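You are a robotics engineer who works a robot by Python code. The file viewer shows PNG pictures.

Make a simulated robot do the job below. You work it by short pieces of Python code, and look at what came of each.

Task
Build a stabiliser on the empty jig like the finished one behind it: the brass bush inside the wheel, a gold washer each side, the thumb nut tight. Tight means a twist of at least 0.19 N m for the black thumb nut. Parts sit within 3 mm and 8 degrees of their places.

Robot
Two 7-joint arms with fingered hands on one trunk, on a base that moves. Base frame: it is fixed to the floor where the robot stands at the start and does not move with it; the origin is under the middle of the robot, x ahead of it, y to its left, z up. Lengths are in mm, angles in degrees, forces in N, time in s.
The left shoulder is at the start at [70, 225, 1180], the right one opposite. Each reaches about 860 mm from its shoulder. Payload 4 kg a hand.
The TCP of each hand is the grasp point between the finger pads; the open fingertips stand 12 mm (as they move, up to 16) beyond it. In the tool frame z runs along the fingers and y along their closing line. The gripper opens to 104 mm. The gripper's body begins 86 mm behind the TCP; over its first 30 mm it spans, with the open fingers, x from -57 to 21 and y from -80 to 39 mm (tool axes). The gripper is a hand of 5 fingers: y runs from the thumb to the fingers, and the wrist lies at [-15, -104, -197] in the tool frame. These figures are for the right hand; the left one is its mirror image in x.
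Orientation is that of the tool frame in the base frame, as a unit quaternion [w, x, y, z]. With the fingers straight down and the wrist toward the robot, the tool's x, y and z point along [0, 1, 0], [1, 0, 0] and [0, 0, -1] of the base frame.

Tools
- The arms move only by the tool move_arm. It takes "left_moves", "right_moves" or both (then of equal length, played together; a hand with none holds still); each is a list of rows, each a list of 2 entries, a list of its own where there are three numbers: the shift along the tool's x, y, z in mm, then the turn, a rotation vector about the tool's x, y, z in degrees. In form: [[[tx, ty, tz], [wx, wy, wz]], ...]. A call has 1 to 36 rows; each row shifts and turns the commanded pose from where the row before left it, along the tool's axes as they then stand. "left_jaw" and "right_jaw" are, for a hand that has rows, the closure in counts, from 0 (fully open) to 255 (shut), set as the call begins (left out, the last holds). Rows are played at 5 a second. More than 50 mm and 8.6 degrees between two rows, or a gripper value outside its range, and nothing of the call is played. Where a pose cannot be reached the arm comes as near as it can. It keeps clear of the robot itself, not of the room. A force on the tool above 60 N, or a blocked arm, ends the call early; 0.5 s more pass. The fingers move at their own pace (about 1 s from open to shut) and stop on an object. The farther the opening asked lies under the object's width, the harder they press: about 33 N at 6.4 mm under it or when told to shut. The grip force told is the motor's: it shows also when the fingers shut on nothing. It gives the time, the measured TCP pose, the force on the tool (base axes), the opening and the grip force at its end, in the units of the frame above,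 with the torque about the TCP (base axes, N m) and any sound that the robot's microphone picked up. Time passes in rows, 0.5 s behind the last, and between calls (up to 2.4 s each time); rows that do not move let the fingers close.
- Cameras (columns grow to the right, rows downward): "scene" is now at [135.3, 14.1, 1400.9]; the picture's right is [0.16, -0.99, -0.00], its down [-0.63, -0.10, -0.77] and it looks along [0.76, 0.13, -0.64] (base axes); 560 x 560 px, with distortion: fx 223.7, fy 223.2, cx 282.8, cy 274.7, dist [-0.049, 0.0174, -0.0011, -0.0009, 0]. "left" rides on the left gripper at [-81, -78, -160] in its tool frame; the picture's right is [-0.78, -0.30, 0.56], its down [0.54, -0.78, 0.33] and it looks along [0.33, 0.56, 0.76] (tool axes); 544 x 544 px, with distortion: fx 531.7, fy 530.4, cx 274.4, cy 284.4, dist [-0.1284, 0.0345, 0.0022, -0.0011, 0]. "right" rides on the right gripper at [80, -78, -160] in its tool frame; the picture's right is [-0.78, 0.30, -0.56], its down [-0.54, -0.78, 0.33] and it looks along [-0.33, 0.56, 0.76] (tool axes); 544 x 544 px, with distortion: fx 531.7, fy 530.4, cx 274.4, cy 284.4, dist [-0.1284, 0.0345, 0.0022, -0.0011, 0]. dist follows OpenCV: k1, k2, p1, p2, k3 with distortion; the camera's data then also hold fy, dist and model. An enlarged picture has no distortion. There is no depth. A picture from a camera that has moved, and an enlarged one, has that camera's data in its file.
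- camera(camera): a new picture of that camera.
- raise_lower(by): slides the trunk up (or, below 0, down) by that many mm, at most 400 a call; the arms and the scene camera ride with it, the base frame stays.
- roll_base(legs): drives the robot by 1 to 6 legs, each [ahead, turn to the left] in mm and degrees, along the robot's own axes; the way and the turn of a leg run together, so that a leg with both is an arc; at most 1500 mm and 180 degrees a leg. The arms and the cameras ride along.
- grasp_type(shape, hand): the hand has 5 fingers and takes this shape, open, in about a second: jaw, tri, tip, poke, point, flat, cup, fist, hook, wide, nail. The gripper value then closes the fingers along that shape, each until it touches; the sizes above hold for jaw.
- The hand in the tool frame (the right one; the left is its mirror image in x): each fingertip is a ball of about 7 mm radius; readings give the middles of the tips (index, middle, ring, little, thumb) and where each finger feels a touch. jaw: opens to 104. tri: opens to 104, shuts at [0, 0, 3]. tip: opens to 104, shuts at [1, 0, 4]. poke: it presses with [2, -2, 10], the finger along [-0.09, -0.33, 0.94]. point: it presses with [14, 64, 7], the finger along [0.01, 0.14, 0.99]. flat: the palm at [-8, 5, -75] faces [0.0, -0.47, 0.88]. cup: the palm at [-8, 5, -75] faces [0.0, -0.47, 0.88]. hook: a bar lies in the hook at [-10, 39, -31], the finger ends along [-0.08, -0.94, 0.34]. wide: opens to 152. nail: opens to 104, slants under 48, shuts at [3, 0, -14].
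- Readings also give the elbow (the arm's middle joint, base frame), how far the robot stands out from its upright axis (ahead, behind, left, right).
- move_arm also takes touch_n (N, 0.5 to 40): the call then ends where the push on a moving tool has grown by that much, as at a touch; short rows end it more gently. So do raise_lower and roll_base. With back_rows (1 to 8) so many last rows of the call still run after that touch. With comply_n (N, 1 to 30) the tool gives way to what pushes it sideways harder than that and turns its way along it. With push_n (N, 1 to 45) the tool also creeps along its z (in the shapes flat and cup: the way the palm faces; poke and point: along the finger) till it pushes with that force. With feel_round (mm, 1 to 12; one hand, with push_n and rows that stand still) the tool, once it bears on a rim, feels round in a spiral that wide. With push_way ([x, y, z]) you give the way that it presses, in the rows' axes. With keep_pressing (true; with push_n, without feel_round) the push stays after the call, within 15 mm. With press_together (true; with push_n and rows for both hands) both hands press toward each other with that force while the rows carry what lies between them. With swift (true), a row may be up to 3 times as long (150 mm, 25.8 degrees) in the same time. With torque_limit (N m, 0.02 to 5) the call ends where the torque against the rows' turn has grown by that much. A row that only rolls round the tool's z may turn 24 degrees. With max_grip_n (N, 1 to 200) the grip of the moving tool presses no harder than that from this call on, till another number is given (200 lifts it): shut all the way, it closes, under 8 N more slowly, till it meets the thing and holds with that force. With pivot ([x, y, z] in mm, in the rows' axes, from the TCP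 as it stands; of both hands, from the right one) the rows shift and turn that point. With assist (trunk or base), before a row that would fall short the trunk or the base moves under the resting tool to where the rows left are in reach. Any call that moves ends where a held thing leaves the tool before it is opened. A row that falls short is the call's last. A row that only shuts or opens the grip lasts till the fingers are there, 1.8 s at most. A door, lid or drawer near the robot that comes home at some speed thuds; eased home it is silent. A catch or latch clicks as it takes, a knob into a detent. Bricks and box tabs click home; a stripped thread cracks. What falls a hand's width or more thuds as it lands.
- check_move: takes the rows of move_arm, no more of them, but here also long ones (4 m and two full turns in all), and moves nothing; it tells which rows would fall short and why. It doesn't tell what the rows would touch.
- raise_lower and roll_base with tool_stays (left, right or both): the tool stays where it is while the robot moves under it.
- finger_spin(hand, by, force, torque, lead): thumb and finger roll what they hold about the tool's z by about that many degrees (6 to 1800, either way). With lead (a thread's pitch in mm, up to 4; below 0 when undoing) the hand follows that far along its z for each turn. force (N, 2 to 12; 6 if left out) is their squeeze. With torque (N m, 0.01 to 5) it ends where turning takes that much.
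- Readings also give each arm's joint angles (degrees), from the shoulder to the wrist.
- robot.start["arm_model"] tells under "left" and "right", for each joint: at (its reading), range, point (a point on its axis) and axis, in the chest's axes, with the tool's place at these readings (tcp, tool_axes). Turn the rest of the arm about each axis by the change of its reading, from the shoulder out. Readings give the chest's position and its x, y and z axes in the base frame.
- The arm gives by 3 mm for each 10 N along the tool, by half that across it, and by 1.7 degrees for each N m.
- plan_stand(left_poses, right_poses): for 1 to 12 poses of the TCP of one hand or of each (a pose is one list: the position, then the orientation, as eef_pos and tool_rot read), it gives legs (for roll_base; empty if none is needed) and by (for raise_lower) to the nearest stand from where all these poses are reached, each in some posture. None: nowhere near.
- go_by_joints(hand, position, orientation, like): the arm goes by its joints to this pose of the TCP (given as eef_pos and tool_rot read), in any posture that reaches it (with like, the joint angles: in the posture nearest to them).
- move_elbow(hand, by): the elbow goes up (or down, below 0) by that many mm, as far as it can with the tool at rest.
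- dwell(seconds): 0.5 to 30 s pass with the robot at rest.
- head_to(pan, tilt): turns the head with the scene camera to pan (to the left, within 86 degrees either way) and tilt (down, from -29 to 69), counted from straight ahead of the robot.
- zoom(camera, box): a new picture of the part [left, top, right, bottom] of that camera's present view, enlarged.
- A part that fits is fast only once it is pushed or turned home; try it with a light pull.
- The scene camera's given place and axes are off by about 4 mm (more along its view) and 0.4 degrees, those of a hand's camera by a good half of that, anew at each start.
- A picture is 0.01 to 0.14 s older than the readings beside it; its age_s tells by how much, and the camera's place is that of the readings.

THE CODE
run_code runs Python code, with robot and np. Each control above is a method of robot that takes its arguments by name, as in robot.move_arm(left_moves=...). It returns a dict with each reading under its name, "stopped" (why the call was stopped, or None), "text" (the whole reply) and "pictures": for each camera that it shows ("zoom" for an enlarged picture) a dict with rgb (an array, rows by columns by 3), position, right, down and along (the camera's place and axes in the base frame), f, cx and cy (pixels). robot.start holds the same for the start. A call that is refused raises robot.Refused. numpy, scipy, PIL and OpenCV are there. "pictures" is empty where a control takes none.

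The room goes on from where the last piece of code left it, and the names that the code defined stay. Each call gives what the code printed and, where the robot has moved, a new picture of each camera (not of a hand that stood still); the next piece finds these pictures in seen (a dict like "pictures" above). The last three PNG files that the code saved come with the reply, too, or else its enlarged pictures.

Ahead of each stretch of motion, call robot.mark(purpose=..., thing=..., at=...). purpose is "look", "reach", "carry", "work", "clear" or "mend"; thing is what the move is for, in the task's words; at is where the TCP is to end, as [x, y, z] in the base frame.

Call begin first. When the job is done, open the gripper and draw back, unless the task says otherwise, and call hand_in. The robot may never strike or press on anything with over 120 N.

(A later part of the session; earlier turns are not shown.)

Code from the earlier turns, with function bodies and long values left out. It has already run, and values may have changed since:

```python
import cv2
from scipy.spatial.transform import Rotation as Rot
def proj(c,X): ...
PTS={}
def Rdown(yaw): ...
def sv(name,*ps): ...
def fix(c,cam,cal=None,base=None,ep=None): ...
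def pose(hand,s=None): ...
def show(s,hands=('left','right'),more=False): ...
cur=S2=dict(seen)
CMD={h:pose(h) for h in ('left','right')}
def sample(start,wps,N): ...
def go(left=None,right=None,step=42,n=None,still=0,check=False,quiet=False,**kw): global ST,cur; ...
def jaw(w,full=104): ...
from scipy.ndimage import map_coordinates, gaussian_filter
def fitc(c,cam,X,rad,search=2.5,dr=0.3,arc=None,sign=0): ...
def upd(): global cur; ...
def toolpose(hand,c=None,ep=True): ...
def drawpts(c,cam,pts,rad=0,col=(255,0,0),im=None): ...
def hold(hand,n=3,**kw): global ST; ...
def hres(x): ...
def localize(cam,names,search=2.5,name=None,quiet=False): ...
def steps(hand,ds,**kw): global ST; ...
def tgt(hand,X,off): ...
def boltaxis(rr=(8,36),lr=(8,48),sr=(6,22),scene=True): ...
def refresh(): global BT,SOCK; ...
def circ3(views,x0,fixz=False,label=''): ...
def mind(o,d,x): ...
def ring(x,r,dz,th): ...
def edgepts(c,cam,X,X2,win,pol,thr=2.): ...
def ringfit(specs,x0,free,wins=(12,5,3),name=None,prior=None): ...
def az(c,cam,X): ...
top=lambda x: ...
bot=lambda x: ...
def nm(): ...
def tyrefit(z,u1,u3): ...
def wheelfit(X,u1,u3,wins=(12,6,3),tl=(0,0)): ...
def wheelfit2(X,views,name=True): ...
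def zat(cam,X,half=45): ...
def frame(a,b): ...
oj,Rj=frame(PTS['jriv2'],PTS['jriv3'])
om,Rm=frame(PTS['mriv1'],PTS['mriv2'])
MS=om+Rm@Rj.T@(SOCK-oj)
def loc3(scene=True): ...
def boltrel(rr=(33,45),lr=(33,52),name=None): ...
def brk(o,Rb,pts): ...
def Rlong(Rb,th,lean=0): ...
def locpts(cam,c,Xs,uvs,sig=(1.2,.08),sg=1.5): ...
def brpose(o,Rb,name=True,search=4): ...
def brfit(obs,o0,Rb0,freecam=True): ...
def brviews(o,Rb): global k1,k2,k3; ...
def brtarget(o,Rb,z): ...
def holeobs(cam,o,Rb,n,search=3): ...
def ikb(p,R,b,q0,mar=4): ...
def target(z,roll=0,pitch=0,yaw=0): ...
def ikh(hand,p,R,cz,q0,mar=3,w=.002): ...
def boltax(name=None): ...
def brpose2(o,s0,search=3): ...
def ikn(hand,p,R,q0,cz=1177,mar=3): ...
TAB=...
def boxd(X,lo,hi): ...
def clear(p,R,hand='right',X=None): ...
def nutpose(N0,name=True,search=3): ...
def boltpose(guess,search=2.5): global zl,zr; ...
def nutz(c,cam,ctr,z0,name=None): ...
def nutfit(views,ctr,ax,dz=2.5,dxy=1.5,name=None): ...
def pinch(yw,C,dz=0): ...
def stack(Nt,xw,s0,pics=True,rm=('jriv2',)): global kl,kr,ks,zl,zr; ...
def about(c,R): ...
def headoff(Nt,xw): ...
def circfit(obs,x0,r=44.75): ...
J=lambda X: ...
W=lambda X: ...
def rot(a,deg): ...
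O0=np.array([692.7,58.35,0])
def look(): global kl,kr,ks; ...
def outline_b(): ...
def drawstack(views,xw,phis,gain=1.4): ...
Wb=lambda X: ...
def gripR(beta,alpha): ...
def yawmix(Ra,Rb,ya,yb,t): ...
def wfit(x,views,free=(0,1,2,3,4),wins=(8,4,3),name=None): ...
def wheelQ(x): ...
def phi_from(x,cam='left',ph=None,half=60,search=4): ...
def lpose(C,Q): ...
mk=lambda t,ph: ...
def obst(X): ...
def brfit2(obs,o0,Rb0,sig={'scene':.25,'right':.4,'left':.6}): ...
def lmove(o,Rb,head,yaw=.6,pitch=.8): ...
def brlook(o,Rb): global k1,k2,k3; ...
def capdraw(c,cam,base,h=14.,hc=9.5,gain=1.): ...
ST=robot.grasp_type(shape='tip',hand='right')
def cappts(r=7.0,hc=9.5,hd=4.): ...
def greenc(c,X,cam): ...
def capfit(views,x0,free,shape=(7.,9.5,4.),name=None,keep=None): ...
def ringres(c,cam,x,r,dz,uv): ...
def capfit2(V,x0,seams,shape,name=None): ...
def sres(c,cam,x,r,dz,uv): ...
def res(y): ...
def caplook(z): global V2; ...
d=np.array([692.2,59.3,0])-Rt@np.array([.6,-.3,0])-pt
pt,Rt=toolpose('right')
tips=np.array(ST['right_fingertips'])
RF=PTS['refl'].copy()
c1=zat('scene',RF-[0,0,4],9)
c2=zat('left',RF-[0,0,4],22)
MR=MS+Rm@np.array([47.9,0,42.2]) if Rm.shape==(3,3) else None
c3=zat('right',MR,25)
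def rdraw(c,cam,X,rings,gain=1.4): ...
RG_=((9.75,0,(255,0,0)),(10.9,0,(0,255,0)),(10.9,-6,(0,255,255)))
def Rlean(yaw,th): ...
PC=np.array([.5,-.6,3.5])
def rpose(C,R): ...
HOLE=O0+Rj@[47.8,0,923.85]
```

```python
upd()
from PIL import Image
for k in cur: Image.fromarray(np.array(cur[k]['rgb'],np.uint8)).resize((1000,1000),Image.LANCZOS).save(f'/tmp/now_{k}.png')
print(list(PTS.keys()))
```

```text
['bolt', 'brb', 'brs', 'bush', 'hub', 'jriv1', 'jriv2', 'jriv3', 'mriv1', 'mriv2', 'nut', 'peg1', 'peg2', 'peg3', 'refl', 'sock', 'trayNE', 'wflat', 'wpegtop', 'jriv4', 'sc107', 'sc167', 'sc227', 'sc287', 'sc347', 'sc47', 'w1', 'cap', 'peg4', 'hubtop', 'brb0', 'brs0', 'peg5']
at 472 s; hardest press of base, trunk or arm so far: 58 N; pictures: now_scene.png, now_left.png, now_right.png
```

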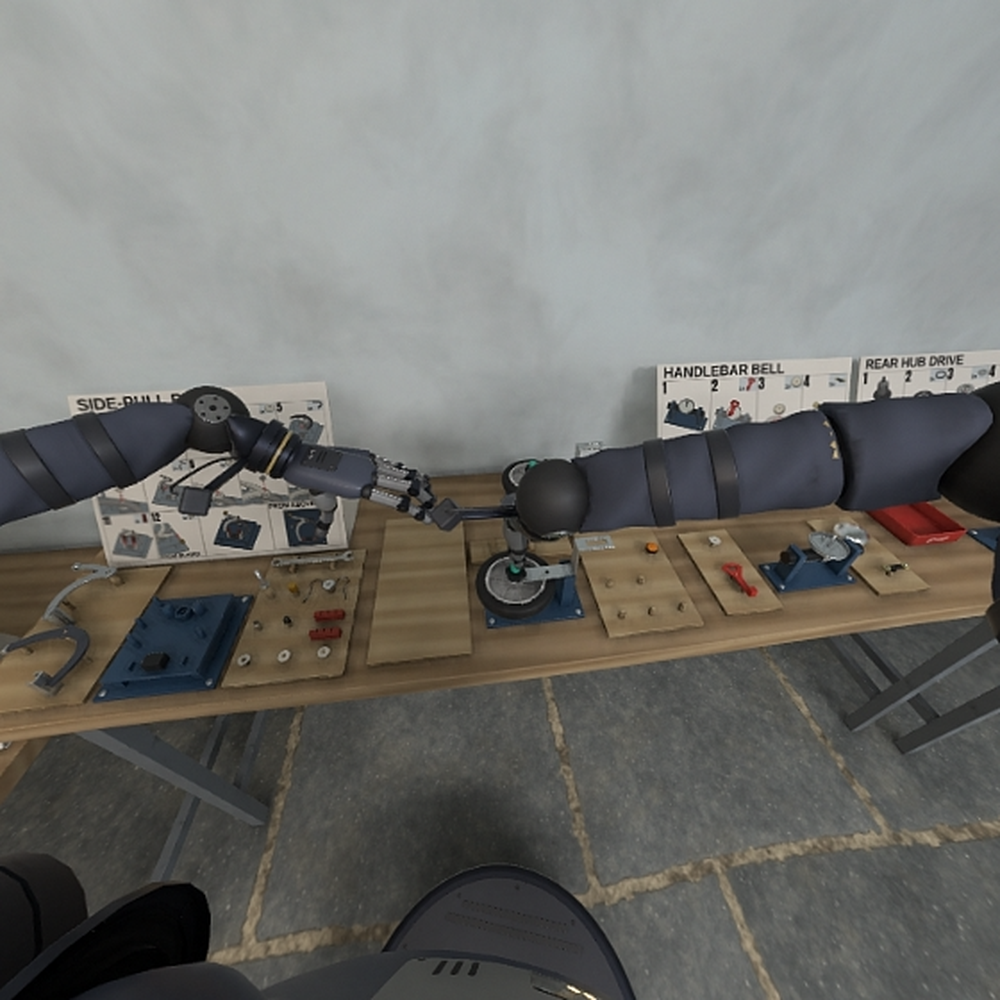

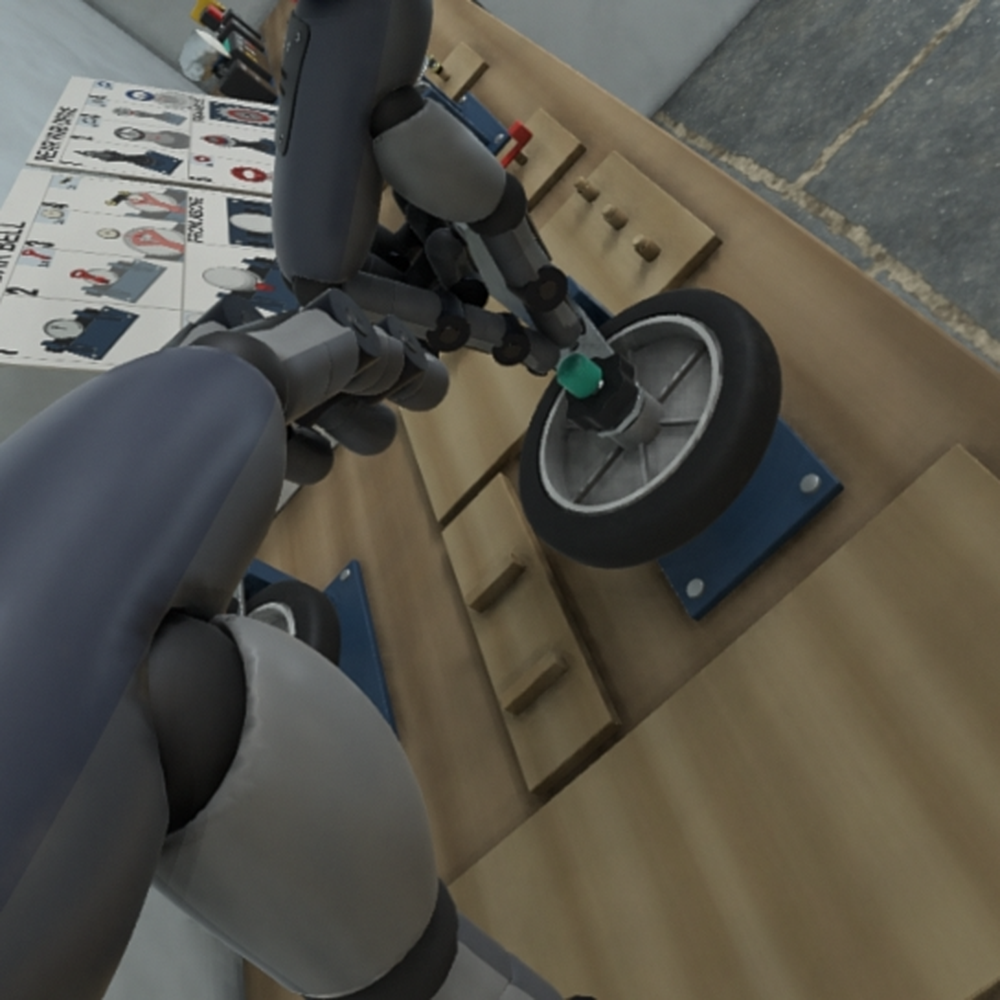

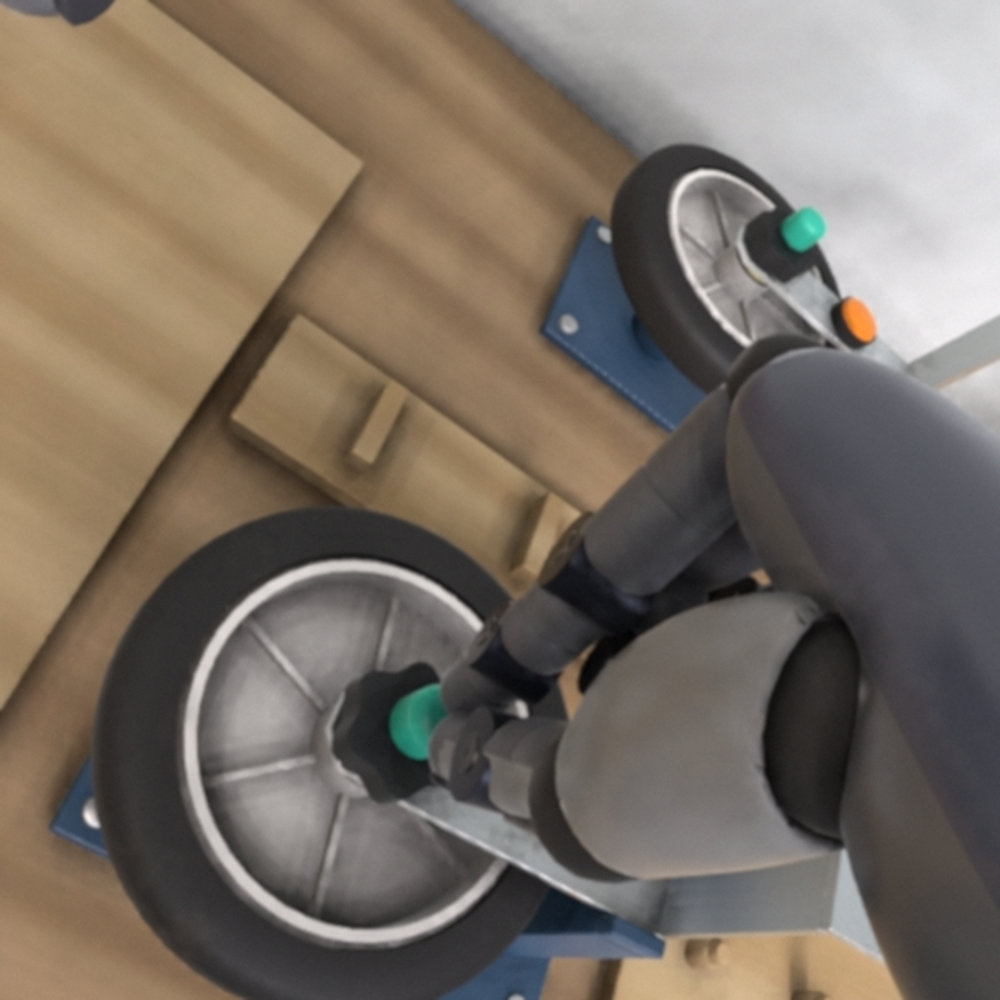

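```python
print(TAB.shape, TAB.min(0), TAB.max(0))
print('MR',MR, 'MS',MS)
for k in ('refl','peg1','peg2','peg3','peg4','peg5'): print(k,PTS[k])
```

```text
(30, 3) [706.33 -79.33 930.  ] [744.56 -21.67 980.  ]
MR [966.66  17.02 930.93] MS [952.97  62.92 888.73]
refl [ 833.89 -168.7   875.85]
peg1 [748.56 -92.25 871.34]
peg2 [ 764.17 -145.01  871.69]
peg3 [ 690.8  -109.62  871.86]
peg4 [ 705.27 -157.56  871.91]
peg5 [ 719.55 -205.3   871.8 ]
at 472 s; hardest press of base, trunk or arm so far: 58 N; pictures: none, as the robot has not moved
```

```python
STK=np.array([[692.2+r*np.cos(a),59.2+r*np.sin(a),z] for r,z in ((7,952),(15,935),(61,912)) for a in np.arange(0,6.28,.4)])
LH=np.array([pose('left')[0]+pose('left')[1]@np.array(t) for t in [[-6,78,-10],[11,78,-9],[27,78,-13],[43,74,-33],[0,85,-40],[30,85,-50],[0,70,-70],[30,70,-80],[0,40,-100],[-20,40,-100],[57,40,-100],[-21,-80,-100]]])
Rp=Rlean(35,22); Rh=Rlean(17,22)
p0,R0=CMD['right']
wps=[(p0+[0,0,30],R0),(np.array([730,10,1022.]),Rlean(22,7)),(np.array([815,-120,1005.]),Rlean(33,18)),rpose(RF+[0,0,55],Rp),rpose(RF+[0,0,28],Rp)]
for p,R in sample(CMD['right'],wps,20): print(p.round(0),'tab %.0f stack %.0f left %.0f'%(clear(p,R),clear(p,R,X=STK),clear(p,R,X=LH)))
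go(right=wps,check=True)
for z in (10,0,-3): 
    p,R=rpose(RF+[0,0,z],Rp); print(z,clear(p,R))
p,R=rpose(HOLE+[0,0,5],Rh); print('hole',clear(p,R),clear(p,R,X=STK),clear(p,R,X=LH))
```

```text
[691.  58. 974.] tab 41 stack 10 left 84
[691.  58. 986.] tab 50 stack 22 left 88
[692.  57. 997.] tab 60 stack 33 left 88
[ 698.   50. 1007.] tab 67 stack 42 left 94
[ 710.   35. 1016.] tab 52 stack 52 left 105
[ 726.   16. 1022.] tab 37 stack 65 left 113
[ 739.   -2. 1022.] tab 31 stack 79 left 122
[ 753.  -22. 1021.] tab 27 stack 97 left 131
[ 768.  -43. 1019.] tab 25 stack 107 left 143
[ 783.  -65. 1017.] tab 22 stack 120 left 157
[ 796.  -86. 1013.] tab 32 stack 137 left 172
[ 807. -105. 1009.] tab 52 stack 153 left 188
[ 816. -121. 1005.] tab 68 stack 167 left 201
[ 822. -137.  994.] tab 74 stack 177 left 213
[ 828. -152.  976.] tab 80 stack 176 left 224
[ 832. -162.  958.] tab 83 stack 167 left 232
[ 834. -167.  941.] tab 68 stack 153 left 237
[ 834. -168.  927.] tab 56 stack 141 left 236
[ 834. -168.  916.] tab 46 stack 132 left 236
[ 834. -168.  907.] tab 40 stack 125 left 237
13 rows every row is in reach
right fingertips at the last pose, as now bent (base frame): [[837.0, -166.0, 904.0], [826.0, -162.0, 956.0], [830.0, -174.0, 970.0], [834.0, -181.0, 980.0], [828.0, -175.0, 905.0]]
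10 26.969571516802745
0 21.22069021376071
-3 19.739514518709683
hole 5.8014308970489346 6.797935993746904 61.192600131219095
at 474 s; hardest press of base, trunk or arm so far: 58 N; pictures: scene
```

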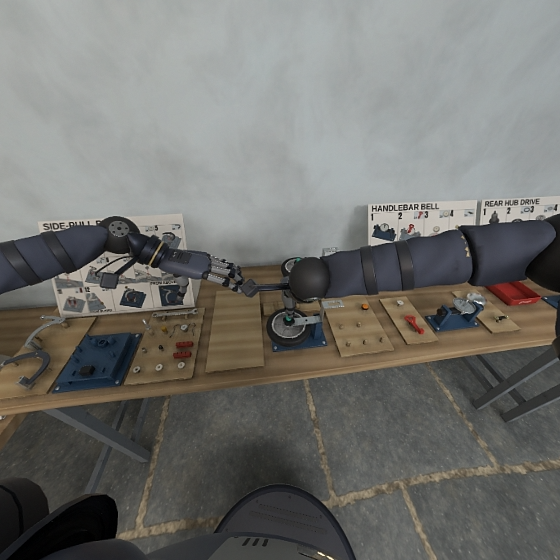

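```python
robot.mark(purpose='reach',thing='orange reflector',at=rpose(RF+[0,0,-2],Rp)[0].round(1).tolist())
wps=[(p0+[0,0,30],R0),(np.array([730,10,1022.]),Rlean(22,7)),(np.array([815,-120,1005.]),Rlean(33,18)),rpose(RF+[0,0,55],Rp),rpose(RF+[0,0,22],Rp)]
go(right=wps,n=15,right_jaw=jaw(34),max_grip_n=5)
show(ST,('right',),more=True)
```

```text
t 478.3 stopped None
right [ 836.2 -166.4  901.7] yaw 34.70 zaxis [ 12.19 -17.44] F [-0.4, -0.4, 1.1] T [-0.02, -0.01, 0.0] w 33.9 gf 0.1
  > right joints allow a turn about the tool's z of: [150.0, -10.0]
  > hardest press of base, trunk or arm so far: 58 N
  > stops so far: 1
t 478.3 stopped None
right [ 836.2 -166.4  901.7] yaw 34.70 zaxis [ 12.19 -17.44] F [-0.4, -0.4, 1.1] T [-0.02, -0.01, 0.0] w 33.9 gf 0.1
  tips [[0.2, 23.4, 4.0], [-8.5, -4.3, -47.1], [-24.8, -7.3, -55.6], [-37.0, -8.5, -62.4], [-0.7, -24.9, 3.2]] q [100.5, 32.6, -122.0, 90.2, -126.3, 40.7, -139.6] elbow [530.3, -391.5, 1226.6]
  > right joints allow a turn about the tool's z of: [150.0, -10.0]
  > hardest press of base, trunk or arm so far: 58 N
  > stops so far: 1
at 478 s; hardest press of base, trunk or arm so far: 58 N; pictures: scene, right
```

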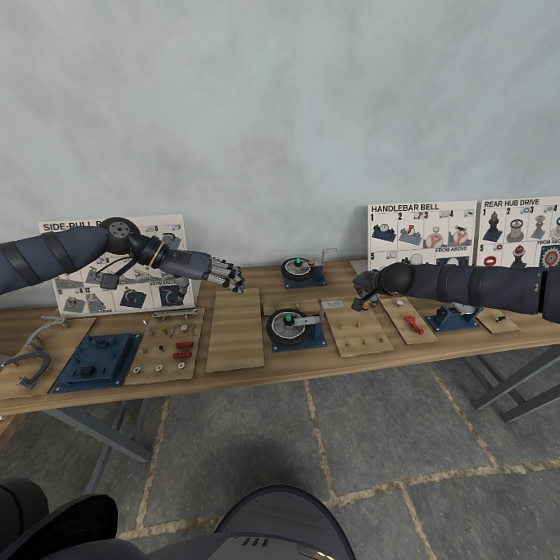

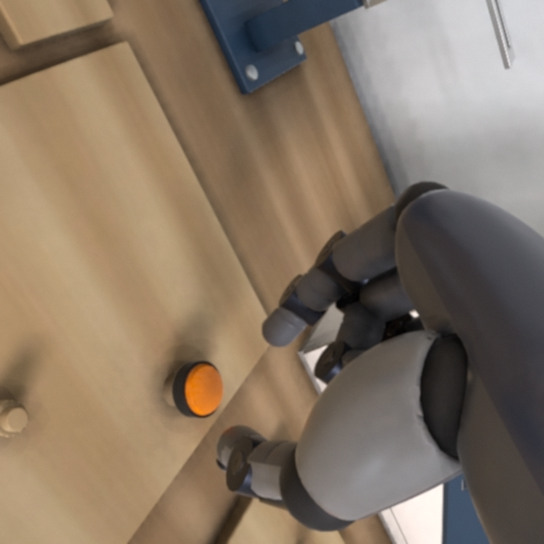

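```python
upd()
print('CMD',CMD['right'][0],'pose',pose('right')[0])
localize('right',['peg2','mriv2'],search=3.5)
localize('left',['jriv1','jriv2'],search=3)
localize('scene',['jriv2','jriv3','peg2','peg4'],search=4)
print('toolpose',toolpose('right')[0], toolpose('right',ep=False)[0])
V=[(zat('right',RF,50),'right'),(zat('left',RF,30),'left'),(zat('scene',RF,12),'scene')]
sv(nm(),*[rdraw(c,cam,RF,[(9.75,0,(255,0,0)),(10.9,-6,(0,255,0))]) for c,cam in V])
for c,cam in V:
    Y,rr,im=fitc(c,cam,RF,9.75,2.5); print(cam,Y,rr)
```

```text
CMD [ 833.9  -167.66  901.28] pose [ 836.2 -166.4  901.7]
right epoch [ 0.95 -0.48  0.26  0.01 -0.06 -0.05] res px {'peg2': 0.6, 'mriv2': 1.4}
left epoch [-0.87  0.18  0.13  0.01  0.05 -0.  ] res px {'jriv1': 0.5, 'jriv2': 0.6}
scene epoch [-0.04 -0.26  0.05 -0.04  0.01  0.02] res px {'jriv2': 0.3, 'jriv3': 0.4, 'peg2': 2.4, 'peg4': 0.6}
toolpose [ 836.89 -168.29  902.63] [ 835.96 -168.38  901.83]
right [ 832.98 -167.87  875.85] 10.184032965668756
left [ 831.81 -165.5   875.85] 9.786846207750672
scene [ 833.88 -168.68  875.85] 10.141876898661824
at 478 s; hardest press of base, trunk or arm so far: 58 N; pictures: q170.png
```

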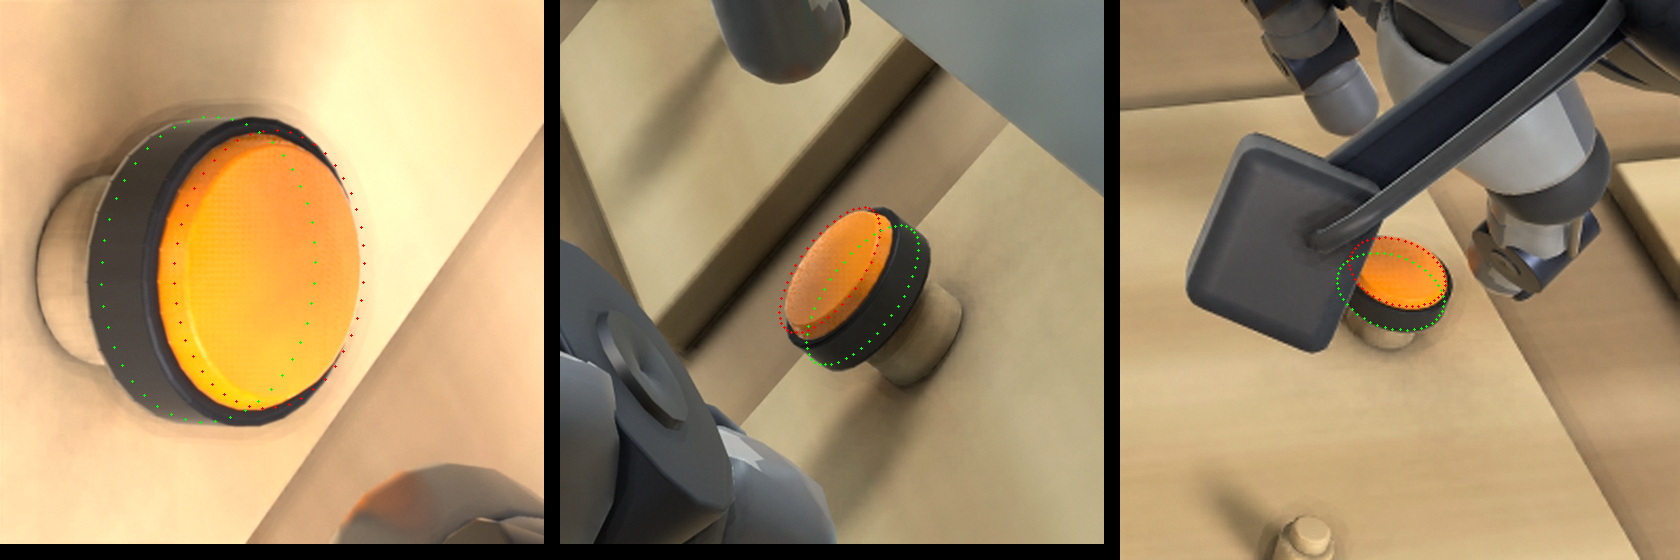

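```python
from scipy.optimize import minimize
def gmap(c,s=1.5):
    f=gaussian_filter(np.sqrt(c['rgb'].astype(float)),(s,s,0)); gi,gj=np.gradient(f,axis=(0,1)); return np.sqrt((gi**2+gj**2).sum(2))
def rfit(V,x0,prm,free=True,tilt=False,s=2.):
    G=[gmap(c,s) for c,cam in V]; CF=[fix(c,cam) for c,cam in V]
    def arcs(x,p):
        out=[]
        for cf in CF:
            d=cf['position']-x[:3]; a=np.degrees(np.arctan2(d[1],d[0]))
            out.append([ring(x,p[0],0,a+np.arange(-80,81,4.)),ring(x,p[1],p[2],a+np.arange(-85,86,4.)),ring(x,p[3],p[4],a+180+np.arange(-35,36,4.))])
        return out
    def un(v): 
        x=np.array([*v[:3],*(v[3:5] if tilt else x0[3:5])]); p=v[5:] if free else prm; return x,p
    def sc(v):
        x,p=un(v); t=0
        for g,cf,A in zip(G,CF,arcs(x,p)):
            for P_ in A:
                uv=proj(cf,P_); t+=np.sqrt(map_coordinates(g,[uv[:,1],uv[:,0]],order=1)+1e-6).sum()
        return -t+(3*np.sum((np.array(p)-prm)**2) if free else 0)
    best=None; rs=np.random.RandomState(0)
    for k in range(12):
        v0=np.array([*x0,*prm],float); v0[:3]+=rs.randn(3)*(.7 if k else 0)
        r=minimize(sc,v0,method='Powell',options=dict(xtol=.01,ftol=1e-5,direc=np.eye(len(v0))*.2))
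        if best is None or r.fun<best.fun: best=r
    x,p=un(best.x); ims=[]
    for (c,cam),cf,A in zip(V,CF,arcs(x,p)):
        im=np.clip(c['rgb']*1.2,0,255).astype(np.uint8)
        for P_,col in zip(A,((255,0,0),(0,255,0),(0,0,255))):
            for u,v in proj(cf,P_): cv2.circle(im,(int(round(u)),int(round(v))),1,col,-1)
        ims.append(im)
    sv(nm(),*ims); print('refl',x.round(2),np.round(p,2)); return x,np.array(p)
xR,pR=rfit(V,np.array([833.8,-168.7,874.7,0,0]),np.array([9.9,11,-5.,9.2,1.5]))
```

```text
refl [ 834.06 -168.99  873.8     0.      0.  ] [ 9.64 10.67 -5.98  9.23  1.82]
at 478 s; hardest press of base, trunk or arm so far: 58 N; pictures: q171.png
```

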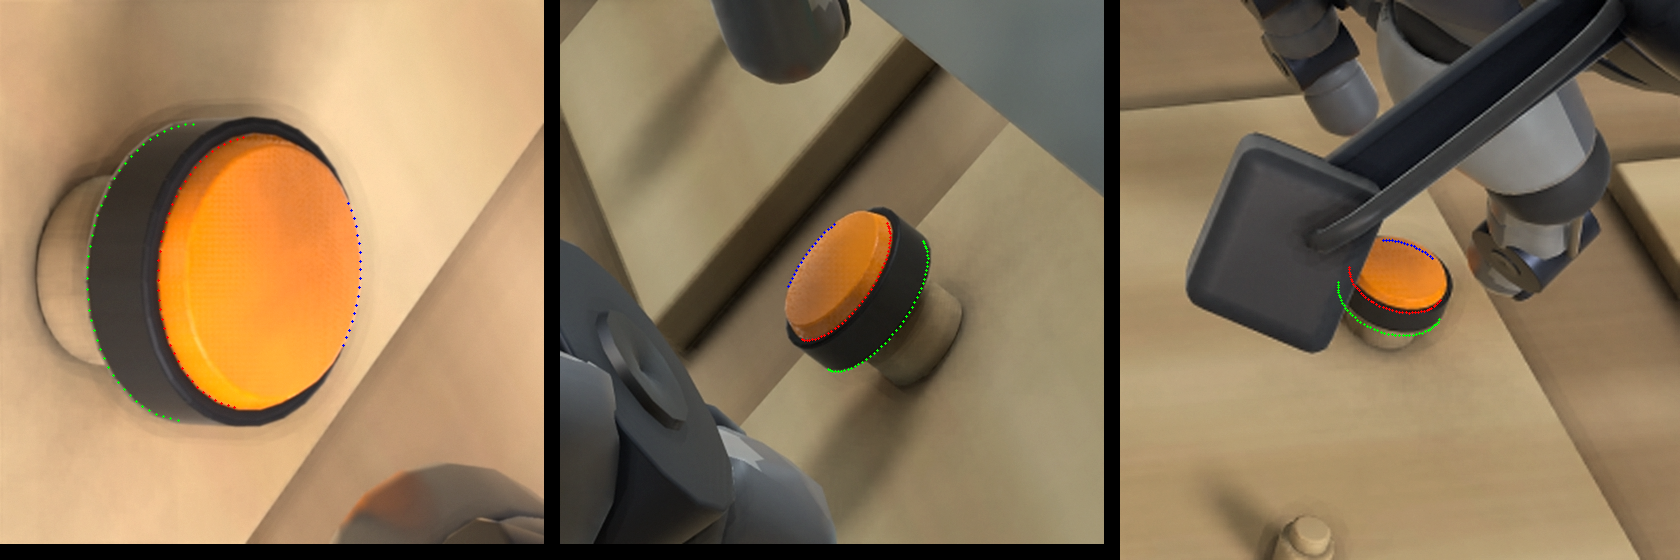

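```python
pt,Rt=toolpose('right')
tips=np.array(ST['right_fingertips'])[[0,4]]
TP=pt+tips@Rt.T
print(TP, TP.mean(0), 'pinch',pt+Rt@PC)
V=[(zat('right',TP.mean(0)+[0,0,-10],100),'right'),(zat('left',TP.mean(0)+[0,0,-10],50),'left'),(zat('scene',TP.mean(0)+[0,0,-10],16),'scene')]
sv(nm(),*[drawpts(c,cam,TP,7) for c,cam in V])
```

```text
[[ 856.88 -156.04  898.92]
 [ 817.47 -183.97  899.83]] [ 837.18 -170.    899.38] pinch [ 836.88 -169.32  899.19]
at 478 s; hardest press of base, trunk or arm so far: 58 N; pictures: q172.png
```

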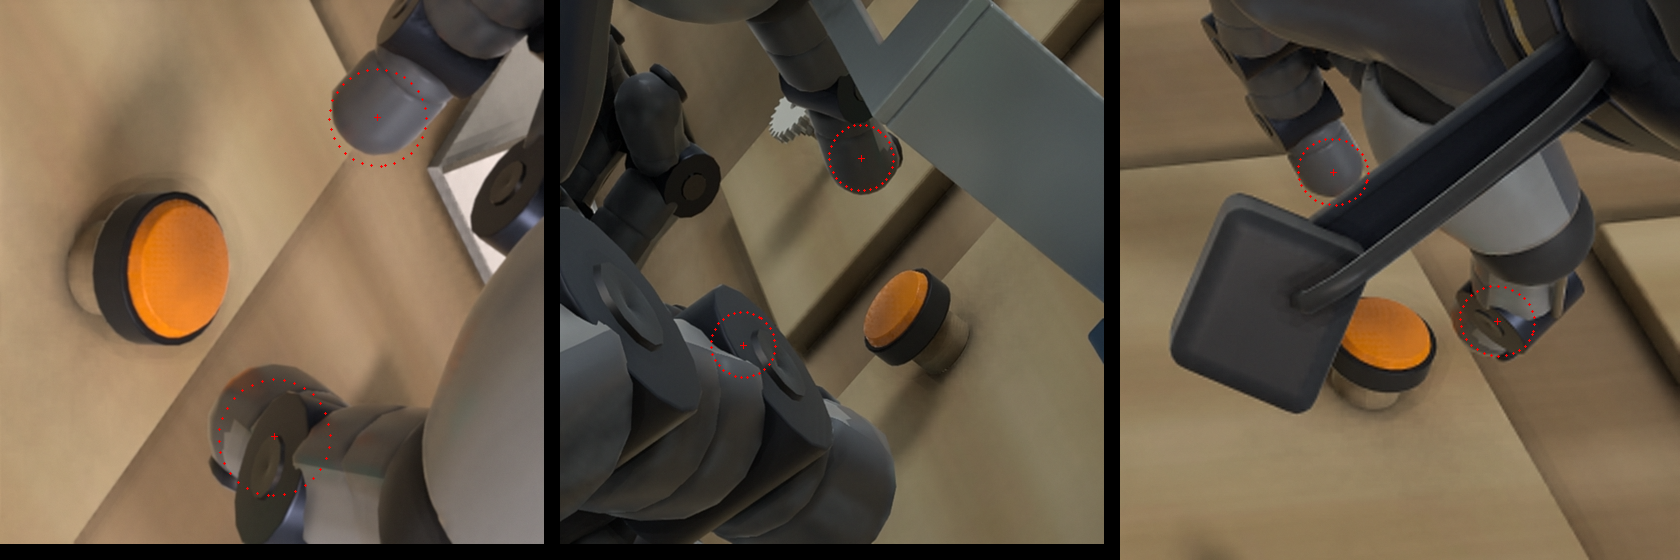

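```python
RF=xR[:3].copy()
d=np.array([-3.5,-.2,-27.5])
steps('right',[[d[0]*.6,d[1]*.6,-9],[d[0]*.4,d[1]*.4,-9],[0,0,-6],[0,0,-3.5]],touch_n=5)
upd(); localize('right',['peg2','mriv2'],search=3.5)
localize('left',['jriv1','jriv2'],search=3,quiet=True); localize('scene',['jriv2','jriv3','peg4'],search=4,quiet=True)
pt,Rt=toolpose('right'); tips=np.array(ST['right_fingertips'])[[0,4]]; TP=pt+tips@Rt.T
print(TP, TP.mean(0), 'pinch',pt+Rt@PC)
V=[(zat('right',RF,90),'right'),(zat('left',RF,40),'left'),(zat('scene',RF,16),'scene')]
sv(nm(),*[drawpts(c,cam,TP,7,im=rdraw(c,cam,RF,[(9.7,0,(0,0,255)),(10.8,-6,(0,255,0))],1.2)) for c,cam in V])
```

```text
t 479.9 stopped None
right [ 832.1 -166.9  875.5] yaw 34.70 zaxis [ 12.19 -17.44] F [0.2, 0.4, 0.2] T [-0.01, 0.03, -0.01] w 33.9 gf 0.1
  > right joints allow a turn about the tool's z of: [150.0, -10.0]
  > hardest press of base, trunk or arm so far: 58 N
  > stops so far: 1
right epoch [ 1.83 -0.51  0.85  0.01 -0.05 -0.04] res px {'peg2': 0.5, 'mriv2': 1.0}
[[ 852.04 -155.53  871.22]
 [ 812.65 -183.5   872.13]] [ 832.35 -169.51  871.67] pinch [ 832.05 -168.83  871.49]
at 480 s; hardest press of base, trunk or arm so far: 58 N; pictures: scene, right, q173.png
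```

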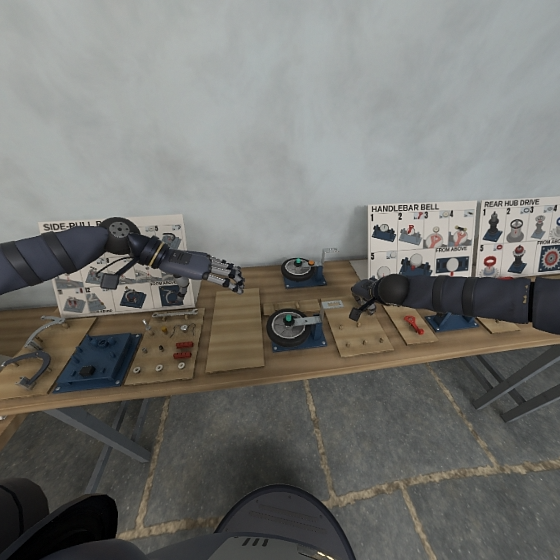

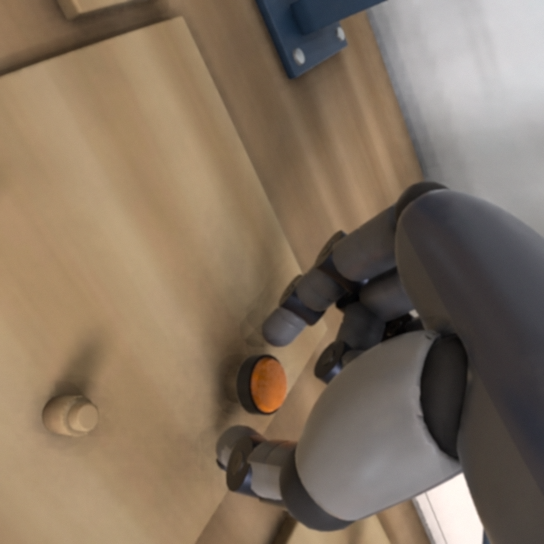

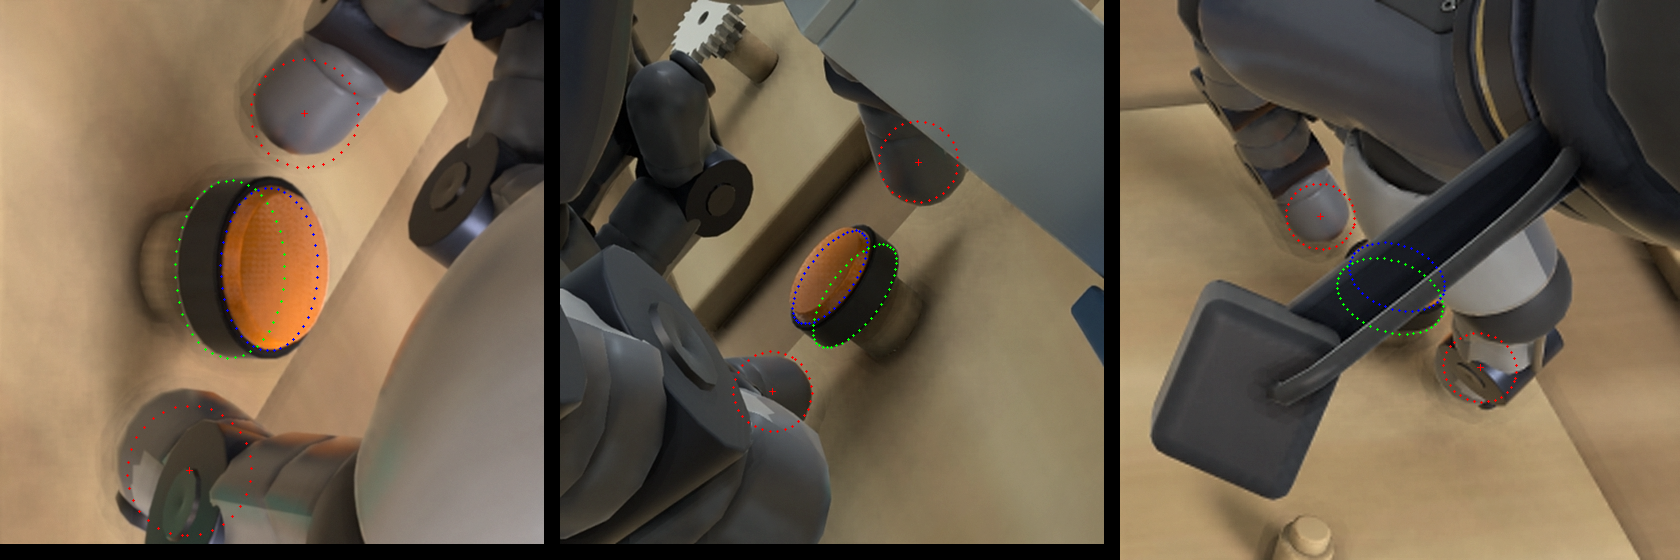

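```python
steps('right',[[.9,-.5,0]]+[[0,0,0]]*5,right_jaw=255,max_grip_n=6)
show(ST,('right',),more=True)
upd(); localize('right',['peg2','mriv2'],search=3.5,quiet=True)
localize('left',['jriv1','jriv2'],search=3,quiet=True)
pt,Rt=toolpose('right'); tips=np.array(ST['right_fingertips'])[[0,4]]; TP=pt+tips@Rt.T
print(TP, TP.mean(0), 'pinch',pt+Rt@PC)
V=[(zat('right',RF,70),'right'),(zat('left',RF,32),'left')]
sv(nm(),*[drawpts(c,cam,TP,7,im=rdraw(c,cam,RF,[(9.7,0,(0,0,255)),(10.8,-6,(0,255,0))],1.2)) for c,cam in V])
```

```text
t 481.6 stopped None
right [ 831.2 -168.3  875.4] yaw 34.70 zaxis [ 12.19 -17.44] F [0.8, 1.2, -0.7] T [0.01, -0.02, 0.01] w 16.7 gf 5.7
  > left_mean force: [0.17, -0.06, -0.1]
  > right_mean force: [0.72, 0.64, 0.09]
  > right_touch: [[0.6, 10.5, 3.9], -, -, -, [-0.8, -10.5, 3.6]]
  > right joints allow a turn about the tool's z of: [150.0, -10.0]
  > hardest press of base, trunk or arm so far: 58 N
  > stops so far: 1
t 481.6 stopped None
right [ 831.2 -168.3  875.4] yaw 34.70 zaxis [ 12.19 -17.44] F [0.8, 1.2, -0.7] T [0.01, -0.02, 0.01] w 16.7 gf 5.7
  tips [[0.2, 15.0, 3.7], [-7.7, -4.0, -53.8], [-24.3, -7.3, -61.3], [-36.0, -7.3, -67.0], [-0.2, -17.2, 3.3]] q [96.9, 32.4, -122.0, 89.7, -131.3, 39.9, -136.3] elbow [531.5, -389.5, 1206.9]
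  > left_mean force: [0.17, -0.06, -0.1]
  > right_mean force: [0.72, 0.64, 0.09]
  > right_touch: [[0.6, 10.5, 3.9], -, -, -, [-0.8, -10.5, 3.6]]
  > right joints allow a turn about the tool's z of: [150.0, -10.0]
  > hardest press of base, trunk or arm so far: 58 N
  > stops so far: 1
[[ 845.95 -160.72  870.97]
 [ 819.61 -179.24  871.35]] [ 832.78 -169.98  871.16] pinch [ 832.92 -169.31  870.98]
at 482 s; hardest press of base, trunk or arm so far: 58 N; pictures: scene, right, q174.png
```

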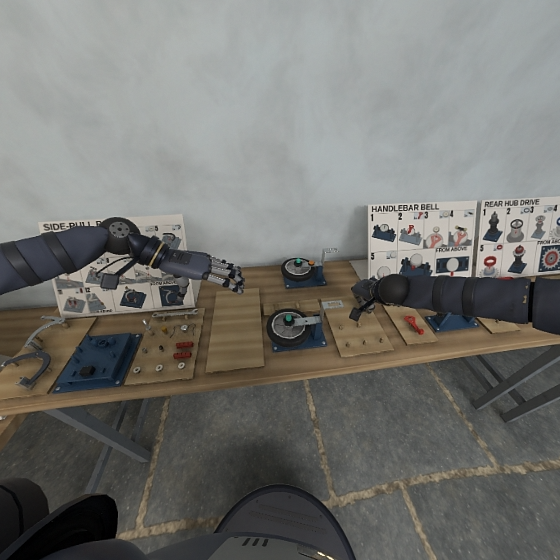

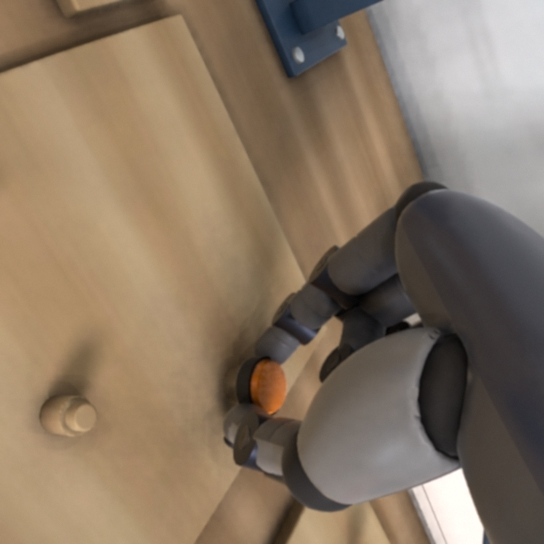

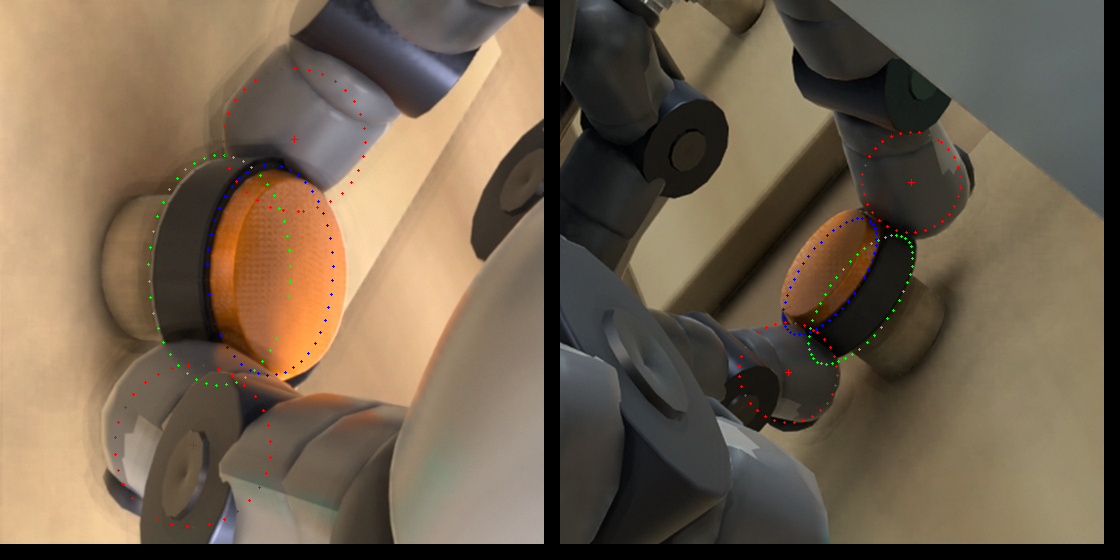

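```python
robot.mark(purpose='carry',thing='orange reflector',at=rpose(HOLE+[0,0,4],Rh)[0].round(1).tolist())
steps('right',[[-.3,-.2,3],[0,0,5],[0,0,7],[0,0,8],[0,0,7]])
show(ST,('right',),more=True)
upd(); localize('right',['peg2','mriv2'],search=3.5,quiet=True)
localize('left',['jriv1','jriv2'],search=3,quiet=True); localize('scene',['jriv2','jriv3','peg4'],search=4,quiet=True)
pt,Rt=toolpose('right'); C=pt+Rt@np.array([0,0,3.7]); print(C)
V=[(zat('right',C,70),'right'),(zat('left',C,32),'left'),(zat('scene',C,14),'scene')]
sv(nm(),*[rdraw(c,cam,C+[0,0,2.8],[(9.7,0,(0,0,255)),(10.8,-6,(0,255,0))],1.4) for c,cam in V])
```

```text
t 483.0 stopped None
right [ 832.5 -167.9  906.2] yaw 34.70 zaxis [ 12.19 -17.44] F [-1.2, 0.7, -0.9] T [0.01, 0.0, 0.01] w 16.7 gf 6.3
  > right_touch: [[-1.1, 11.0, 4.6], -, -, -, [-0.5, -11.4, 3.1]]
  > right joints allow a turn about the tool's z of: [160.0, -10.0]
  > hardest press of base, trunk or arm so far: 58 N
  > stops so far: 1
t 483.0 stopped None
right [ 832.5 -167.9  906.2] yaw 34.70 zaxis [ 12.19 -17.44] F [-1.2, 0.7, -0.9] T [0.01, 0.0, 0.01] w 16.7 gf 6.3
  tips [[0.2, 15.0, 3.7], [-8.5, -2.3, -58.6], [-24.8, -3.6, -65.7], [-37.7, -5.1, -71.3], [-0.2, -17.2, 3.3]] q [102.0, 32.9, -123.3, 91.7, -126.3, 40.6, -138.4] elbow [529.1, -392.5, 1230.8]
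  > right_touch: [[-1.1, 11.0, 4.6], -, -, -, [-0.5, -11.4, 3.1]]
  > right joints allow a turn about the tool's z of: [160.0, -10.0]
  > hardest press of base, trunk or arm so far: 58 N
  > stops so far: 1
[ 832.85 -170.02  900.38]
at 483 s; hardest press of base, trunk or arm so far: 58 N; pictures: scene, right, q175.png
```

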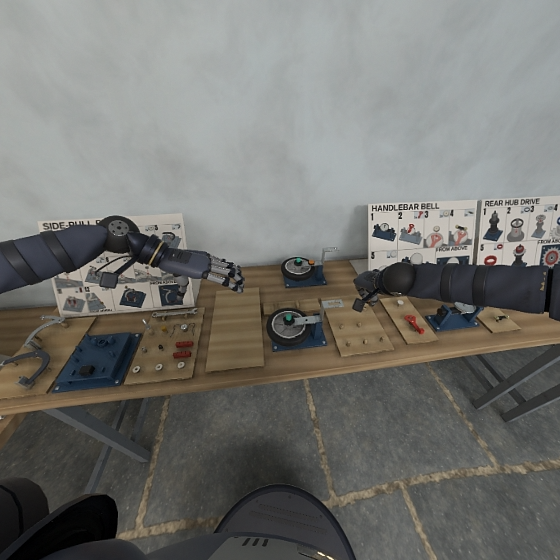

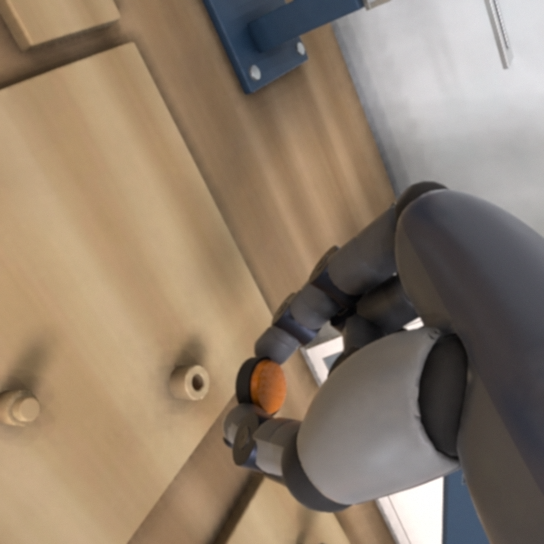

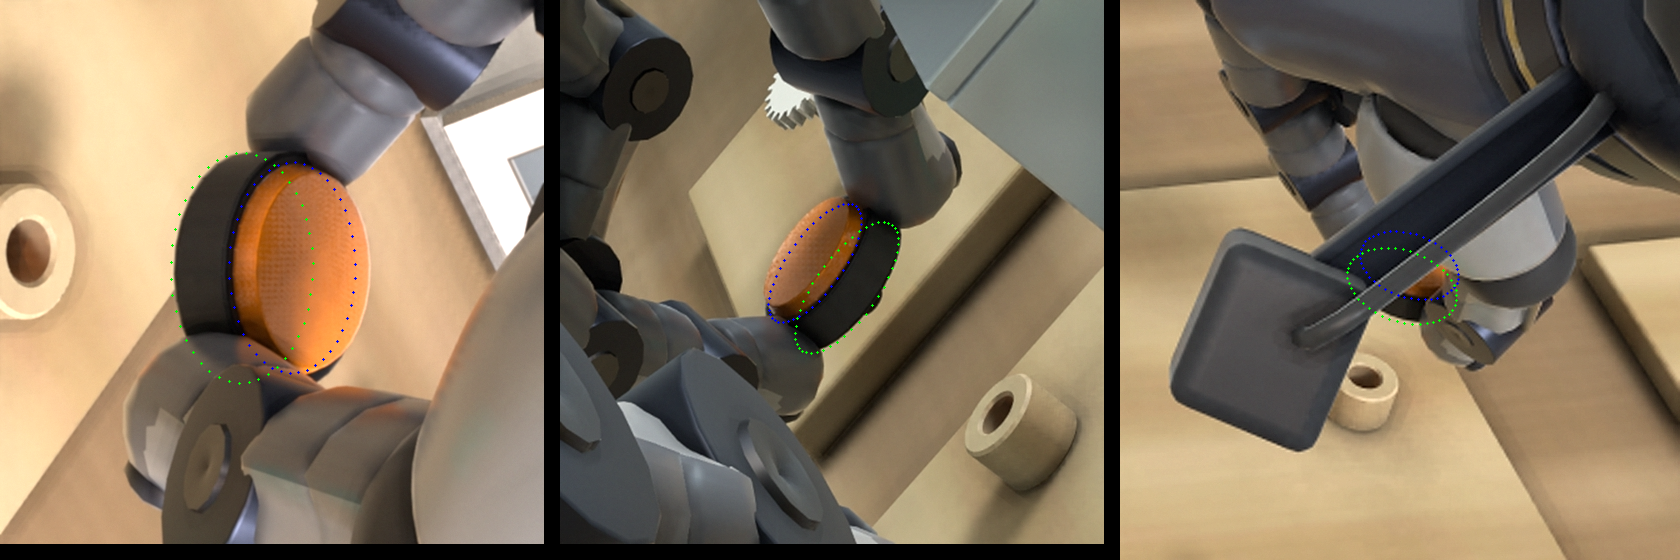

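```python
def rfit2(V,x0,prm=None,tilt=True,s=1.6,arcs=None,pr=0.02,N=10,sd=.7,draw=True):
    prm=np.array([9.64,10.67,-5.98,9.23,1.82]) if prm is None else prm
    G=[gmap(c,s) for c,cam in V]; CF=[fix(c,cam) for c,cam in V]
    def A_(x):
        out=[]
        for i,cf in enumerate(CF):
            d=cf['position']-x[:3]; a=np.degrees(np.arctan2(d[1],d[0])); lo,hi=(-60,60) if arcs is None else arcs[i]
            out.append([ring(x,prm[0],0,a+np.arange(lo,hi+1,4.)),ring(x,prm[1],prm[2],a+np.arange(lo,hi+1,4.)),ring(x,prm[3],prm[4],a+180+np.arange(-40,41,4.)),ring(x,prm[3],prm[4],a+np.arange(lo,hi+1,8.))])
        return out
    def sc(v):
        x=np.array([*v[:3],*(v[3:5] if tilt else x0[3:5])]); t=0
        for g,cf,A in zip(G,CF,A_(x)):
            uv=proj(cf,np.vstack(A)); t+=np.sqrt(map_coordinates(g,[uv[:,1],uv[:,0]],order=1)+1e-6).sum()
        return -t+pr*np.sum((v[3:5]-x0[3:5])**2)
    best=None; rs=np.random.RandomState(0)
    for k in range(N):
        v0=np.array(x0,float); v0[:3]+=rs.randn(3)*(sd if k else 0)
        r=minimize(sc,v0,method='Nelder-Mead',options=dict(xatol=.01,fatol=1e-4,initial_simplex=v0+np.vstack([np.zeros(5),np.diag([.4,.4,.4,2,2])])))
        if best is None or r.fun<best.fun: best=r
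    x=best.x.copy()
    if not tilt: x[3:5]=x0[3:5]
    ims=[]
    for (c,cam),cf,A in zip(V,CF,A_(x)):
        im=np.clip(c['rgb']*1.4,0,255).astype(np.uint8)
        for P_,col in zip(A,((255,0,0),(0,255,0),(0,0,255),(0,0,255))):
            for u,v in proj(cf,P_): cv2.circle(im,(int(round(u)),int(round(v))),1,col,-1)
        for L in (0,5):
            for u,v in proj(cf,ring(x,2.8,-6-L,np.arange(0,360,20.))): cv2.circle(im,(int(round(u)),int(round(v))),1,(255,255,0),-1)
        ims.append(im)
    if draw: sv(nm(),*ims)
    print('refl',x.round(2)); return x
xG=rfit2(V[:2],np.array([*(C+[0,0,2.8]),0,0]),arcs=[(-70,45),(-60,70)])
print('in tool',(xG[:3]-pt)@Rt, 'axis',Rt.T@ (Rot.from_rotvec(np.radians([-xG[4],xG[3],0])).as_matrix()@[0,0,1]))
```

```text
refl [ 832.71 -170.14  903.31    0.53   -0.7 ]
in tool [-1.11 -0.17  0.99] axis [-0.39  0.01 -0.92]
at 483 s; hardest press of base, trunk or arm so far: 58 N; pictures: q176.png
```

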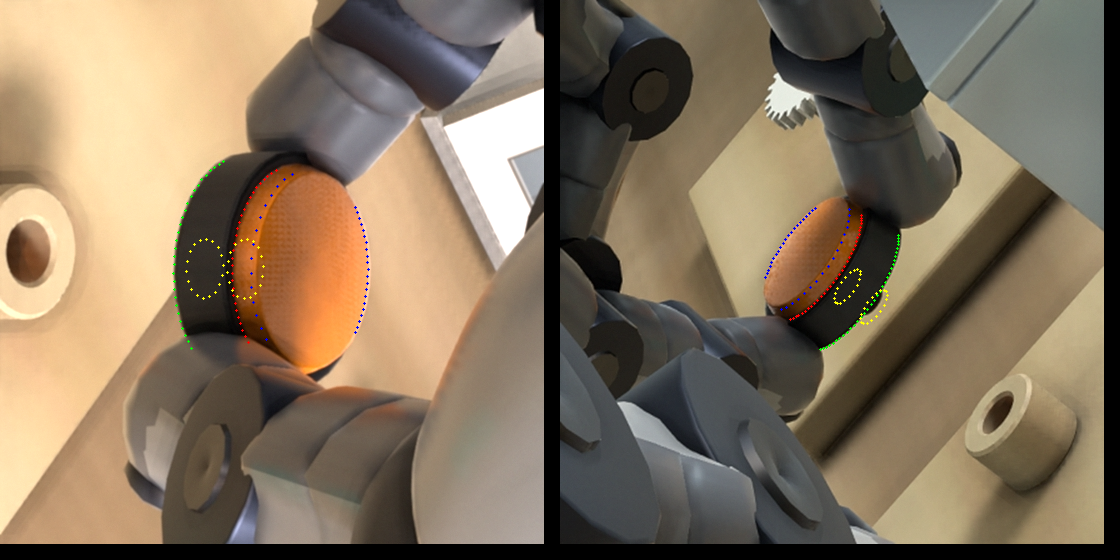

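```python
Vh=[(zat('left',HOLE,26),'left'),(zat('scene',HOLE,10),'scene')]
sv(nm(),*[rdraw(c,cam,HOLE,[(3.,0,(255,0,0)),(10.9,0,(0,255,0))],1.3) for c,cam in Vh])
for c,cam in Vh:
    Y,rr,im=fitc(c,cam,HOLE,3.,2.,dr=.6); print(cam,Y,rr,J(Y))
Vm=[(zat('scene',MR,10),'scene')]
print(proj(fix(cur['left'],'left'),MR),proj(fix(cur['right'],'right'),MR))
sv(nm(),rdraw(Vm[0][0],'scene',MR,[(9.7,0,(0,0,255)),(10.8,-6,(0,255,0))],1.2),zat('scene',MR+[0,20,0],30),zat('scene',HOLE+[0,20,0],36))
```

```text
left [706.32  12.8  923.85] 3.2075532813067262 [[ 47.54  -0.05 923.85]]
scene [706.6   12.66 923.85] 3.2635710145576216 [[ 47.75   0.17 923.85]]
[118.16 332.74] [360.44 -80.45]
at 483 s; hardest press of base, trunk or arm so far: 58 N; pictures: q177.png, q178.png
```

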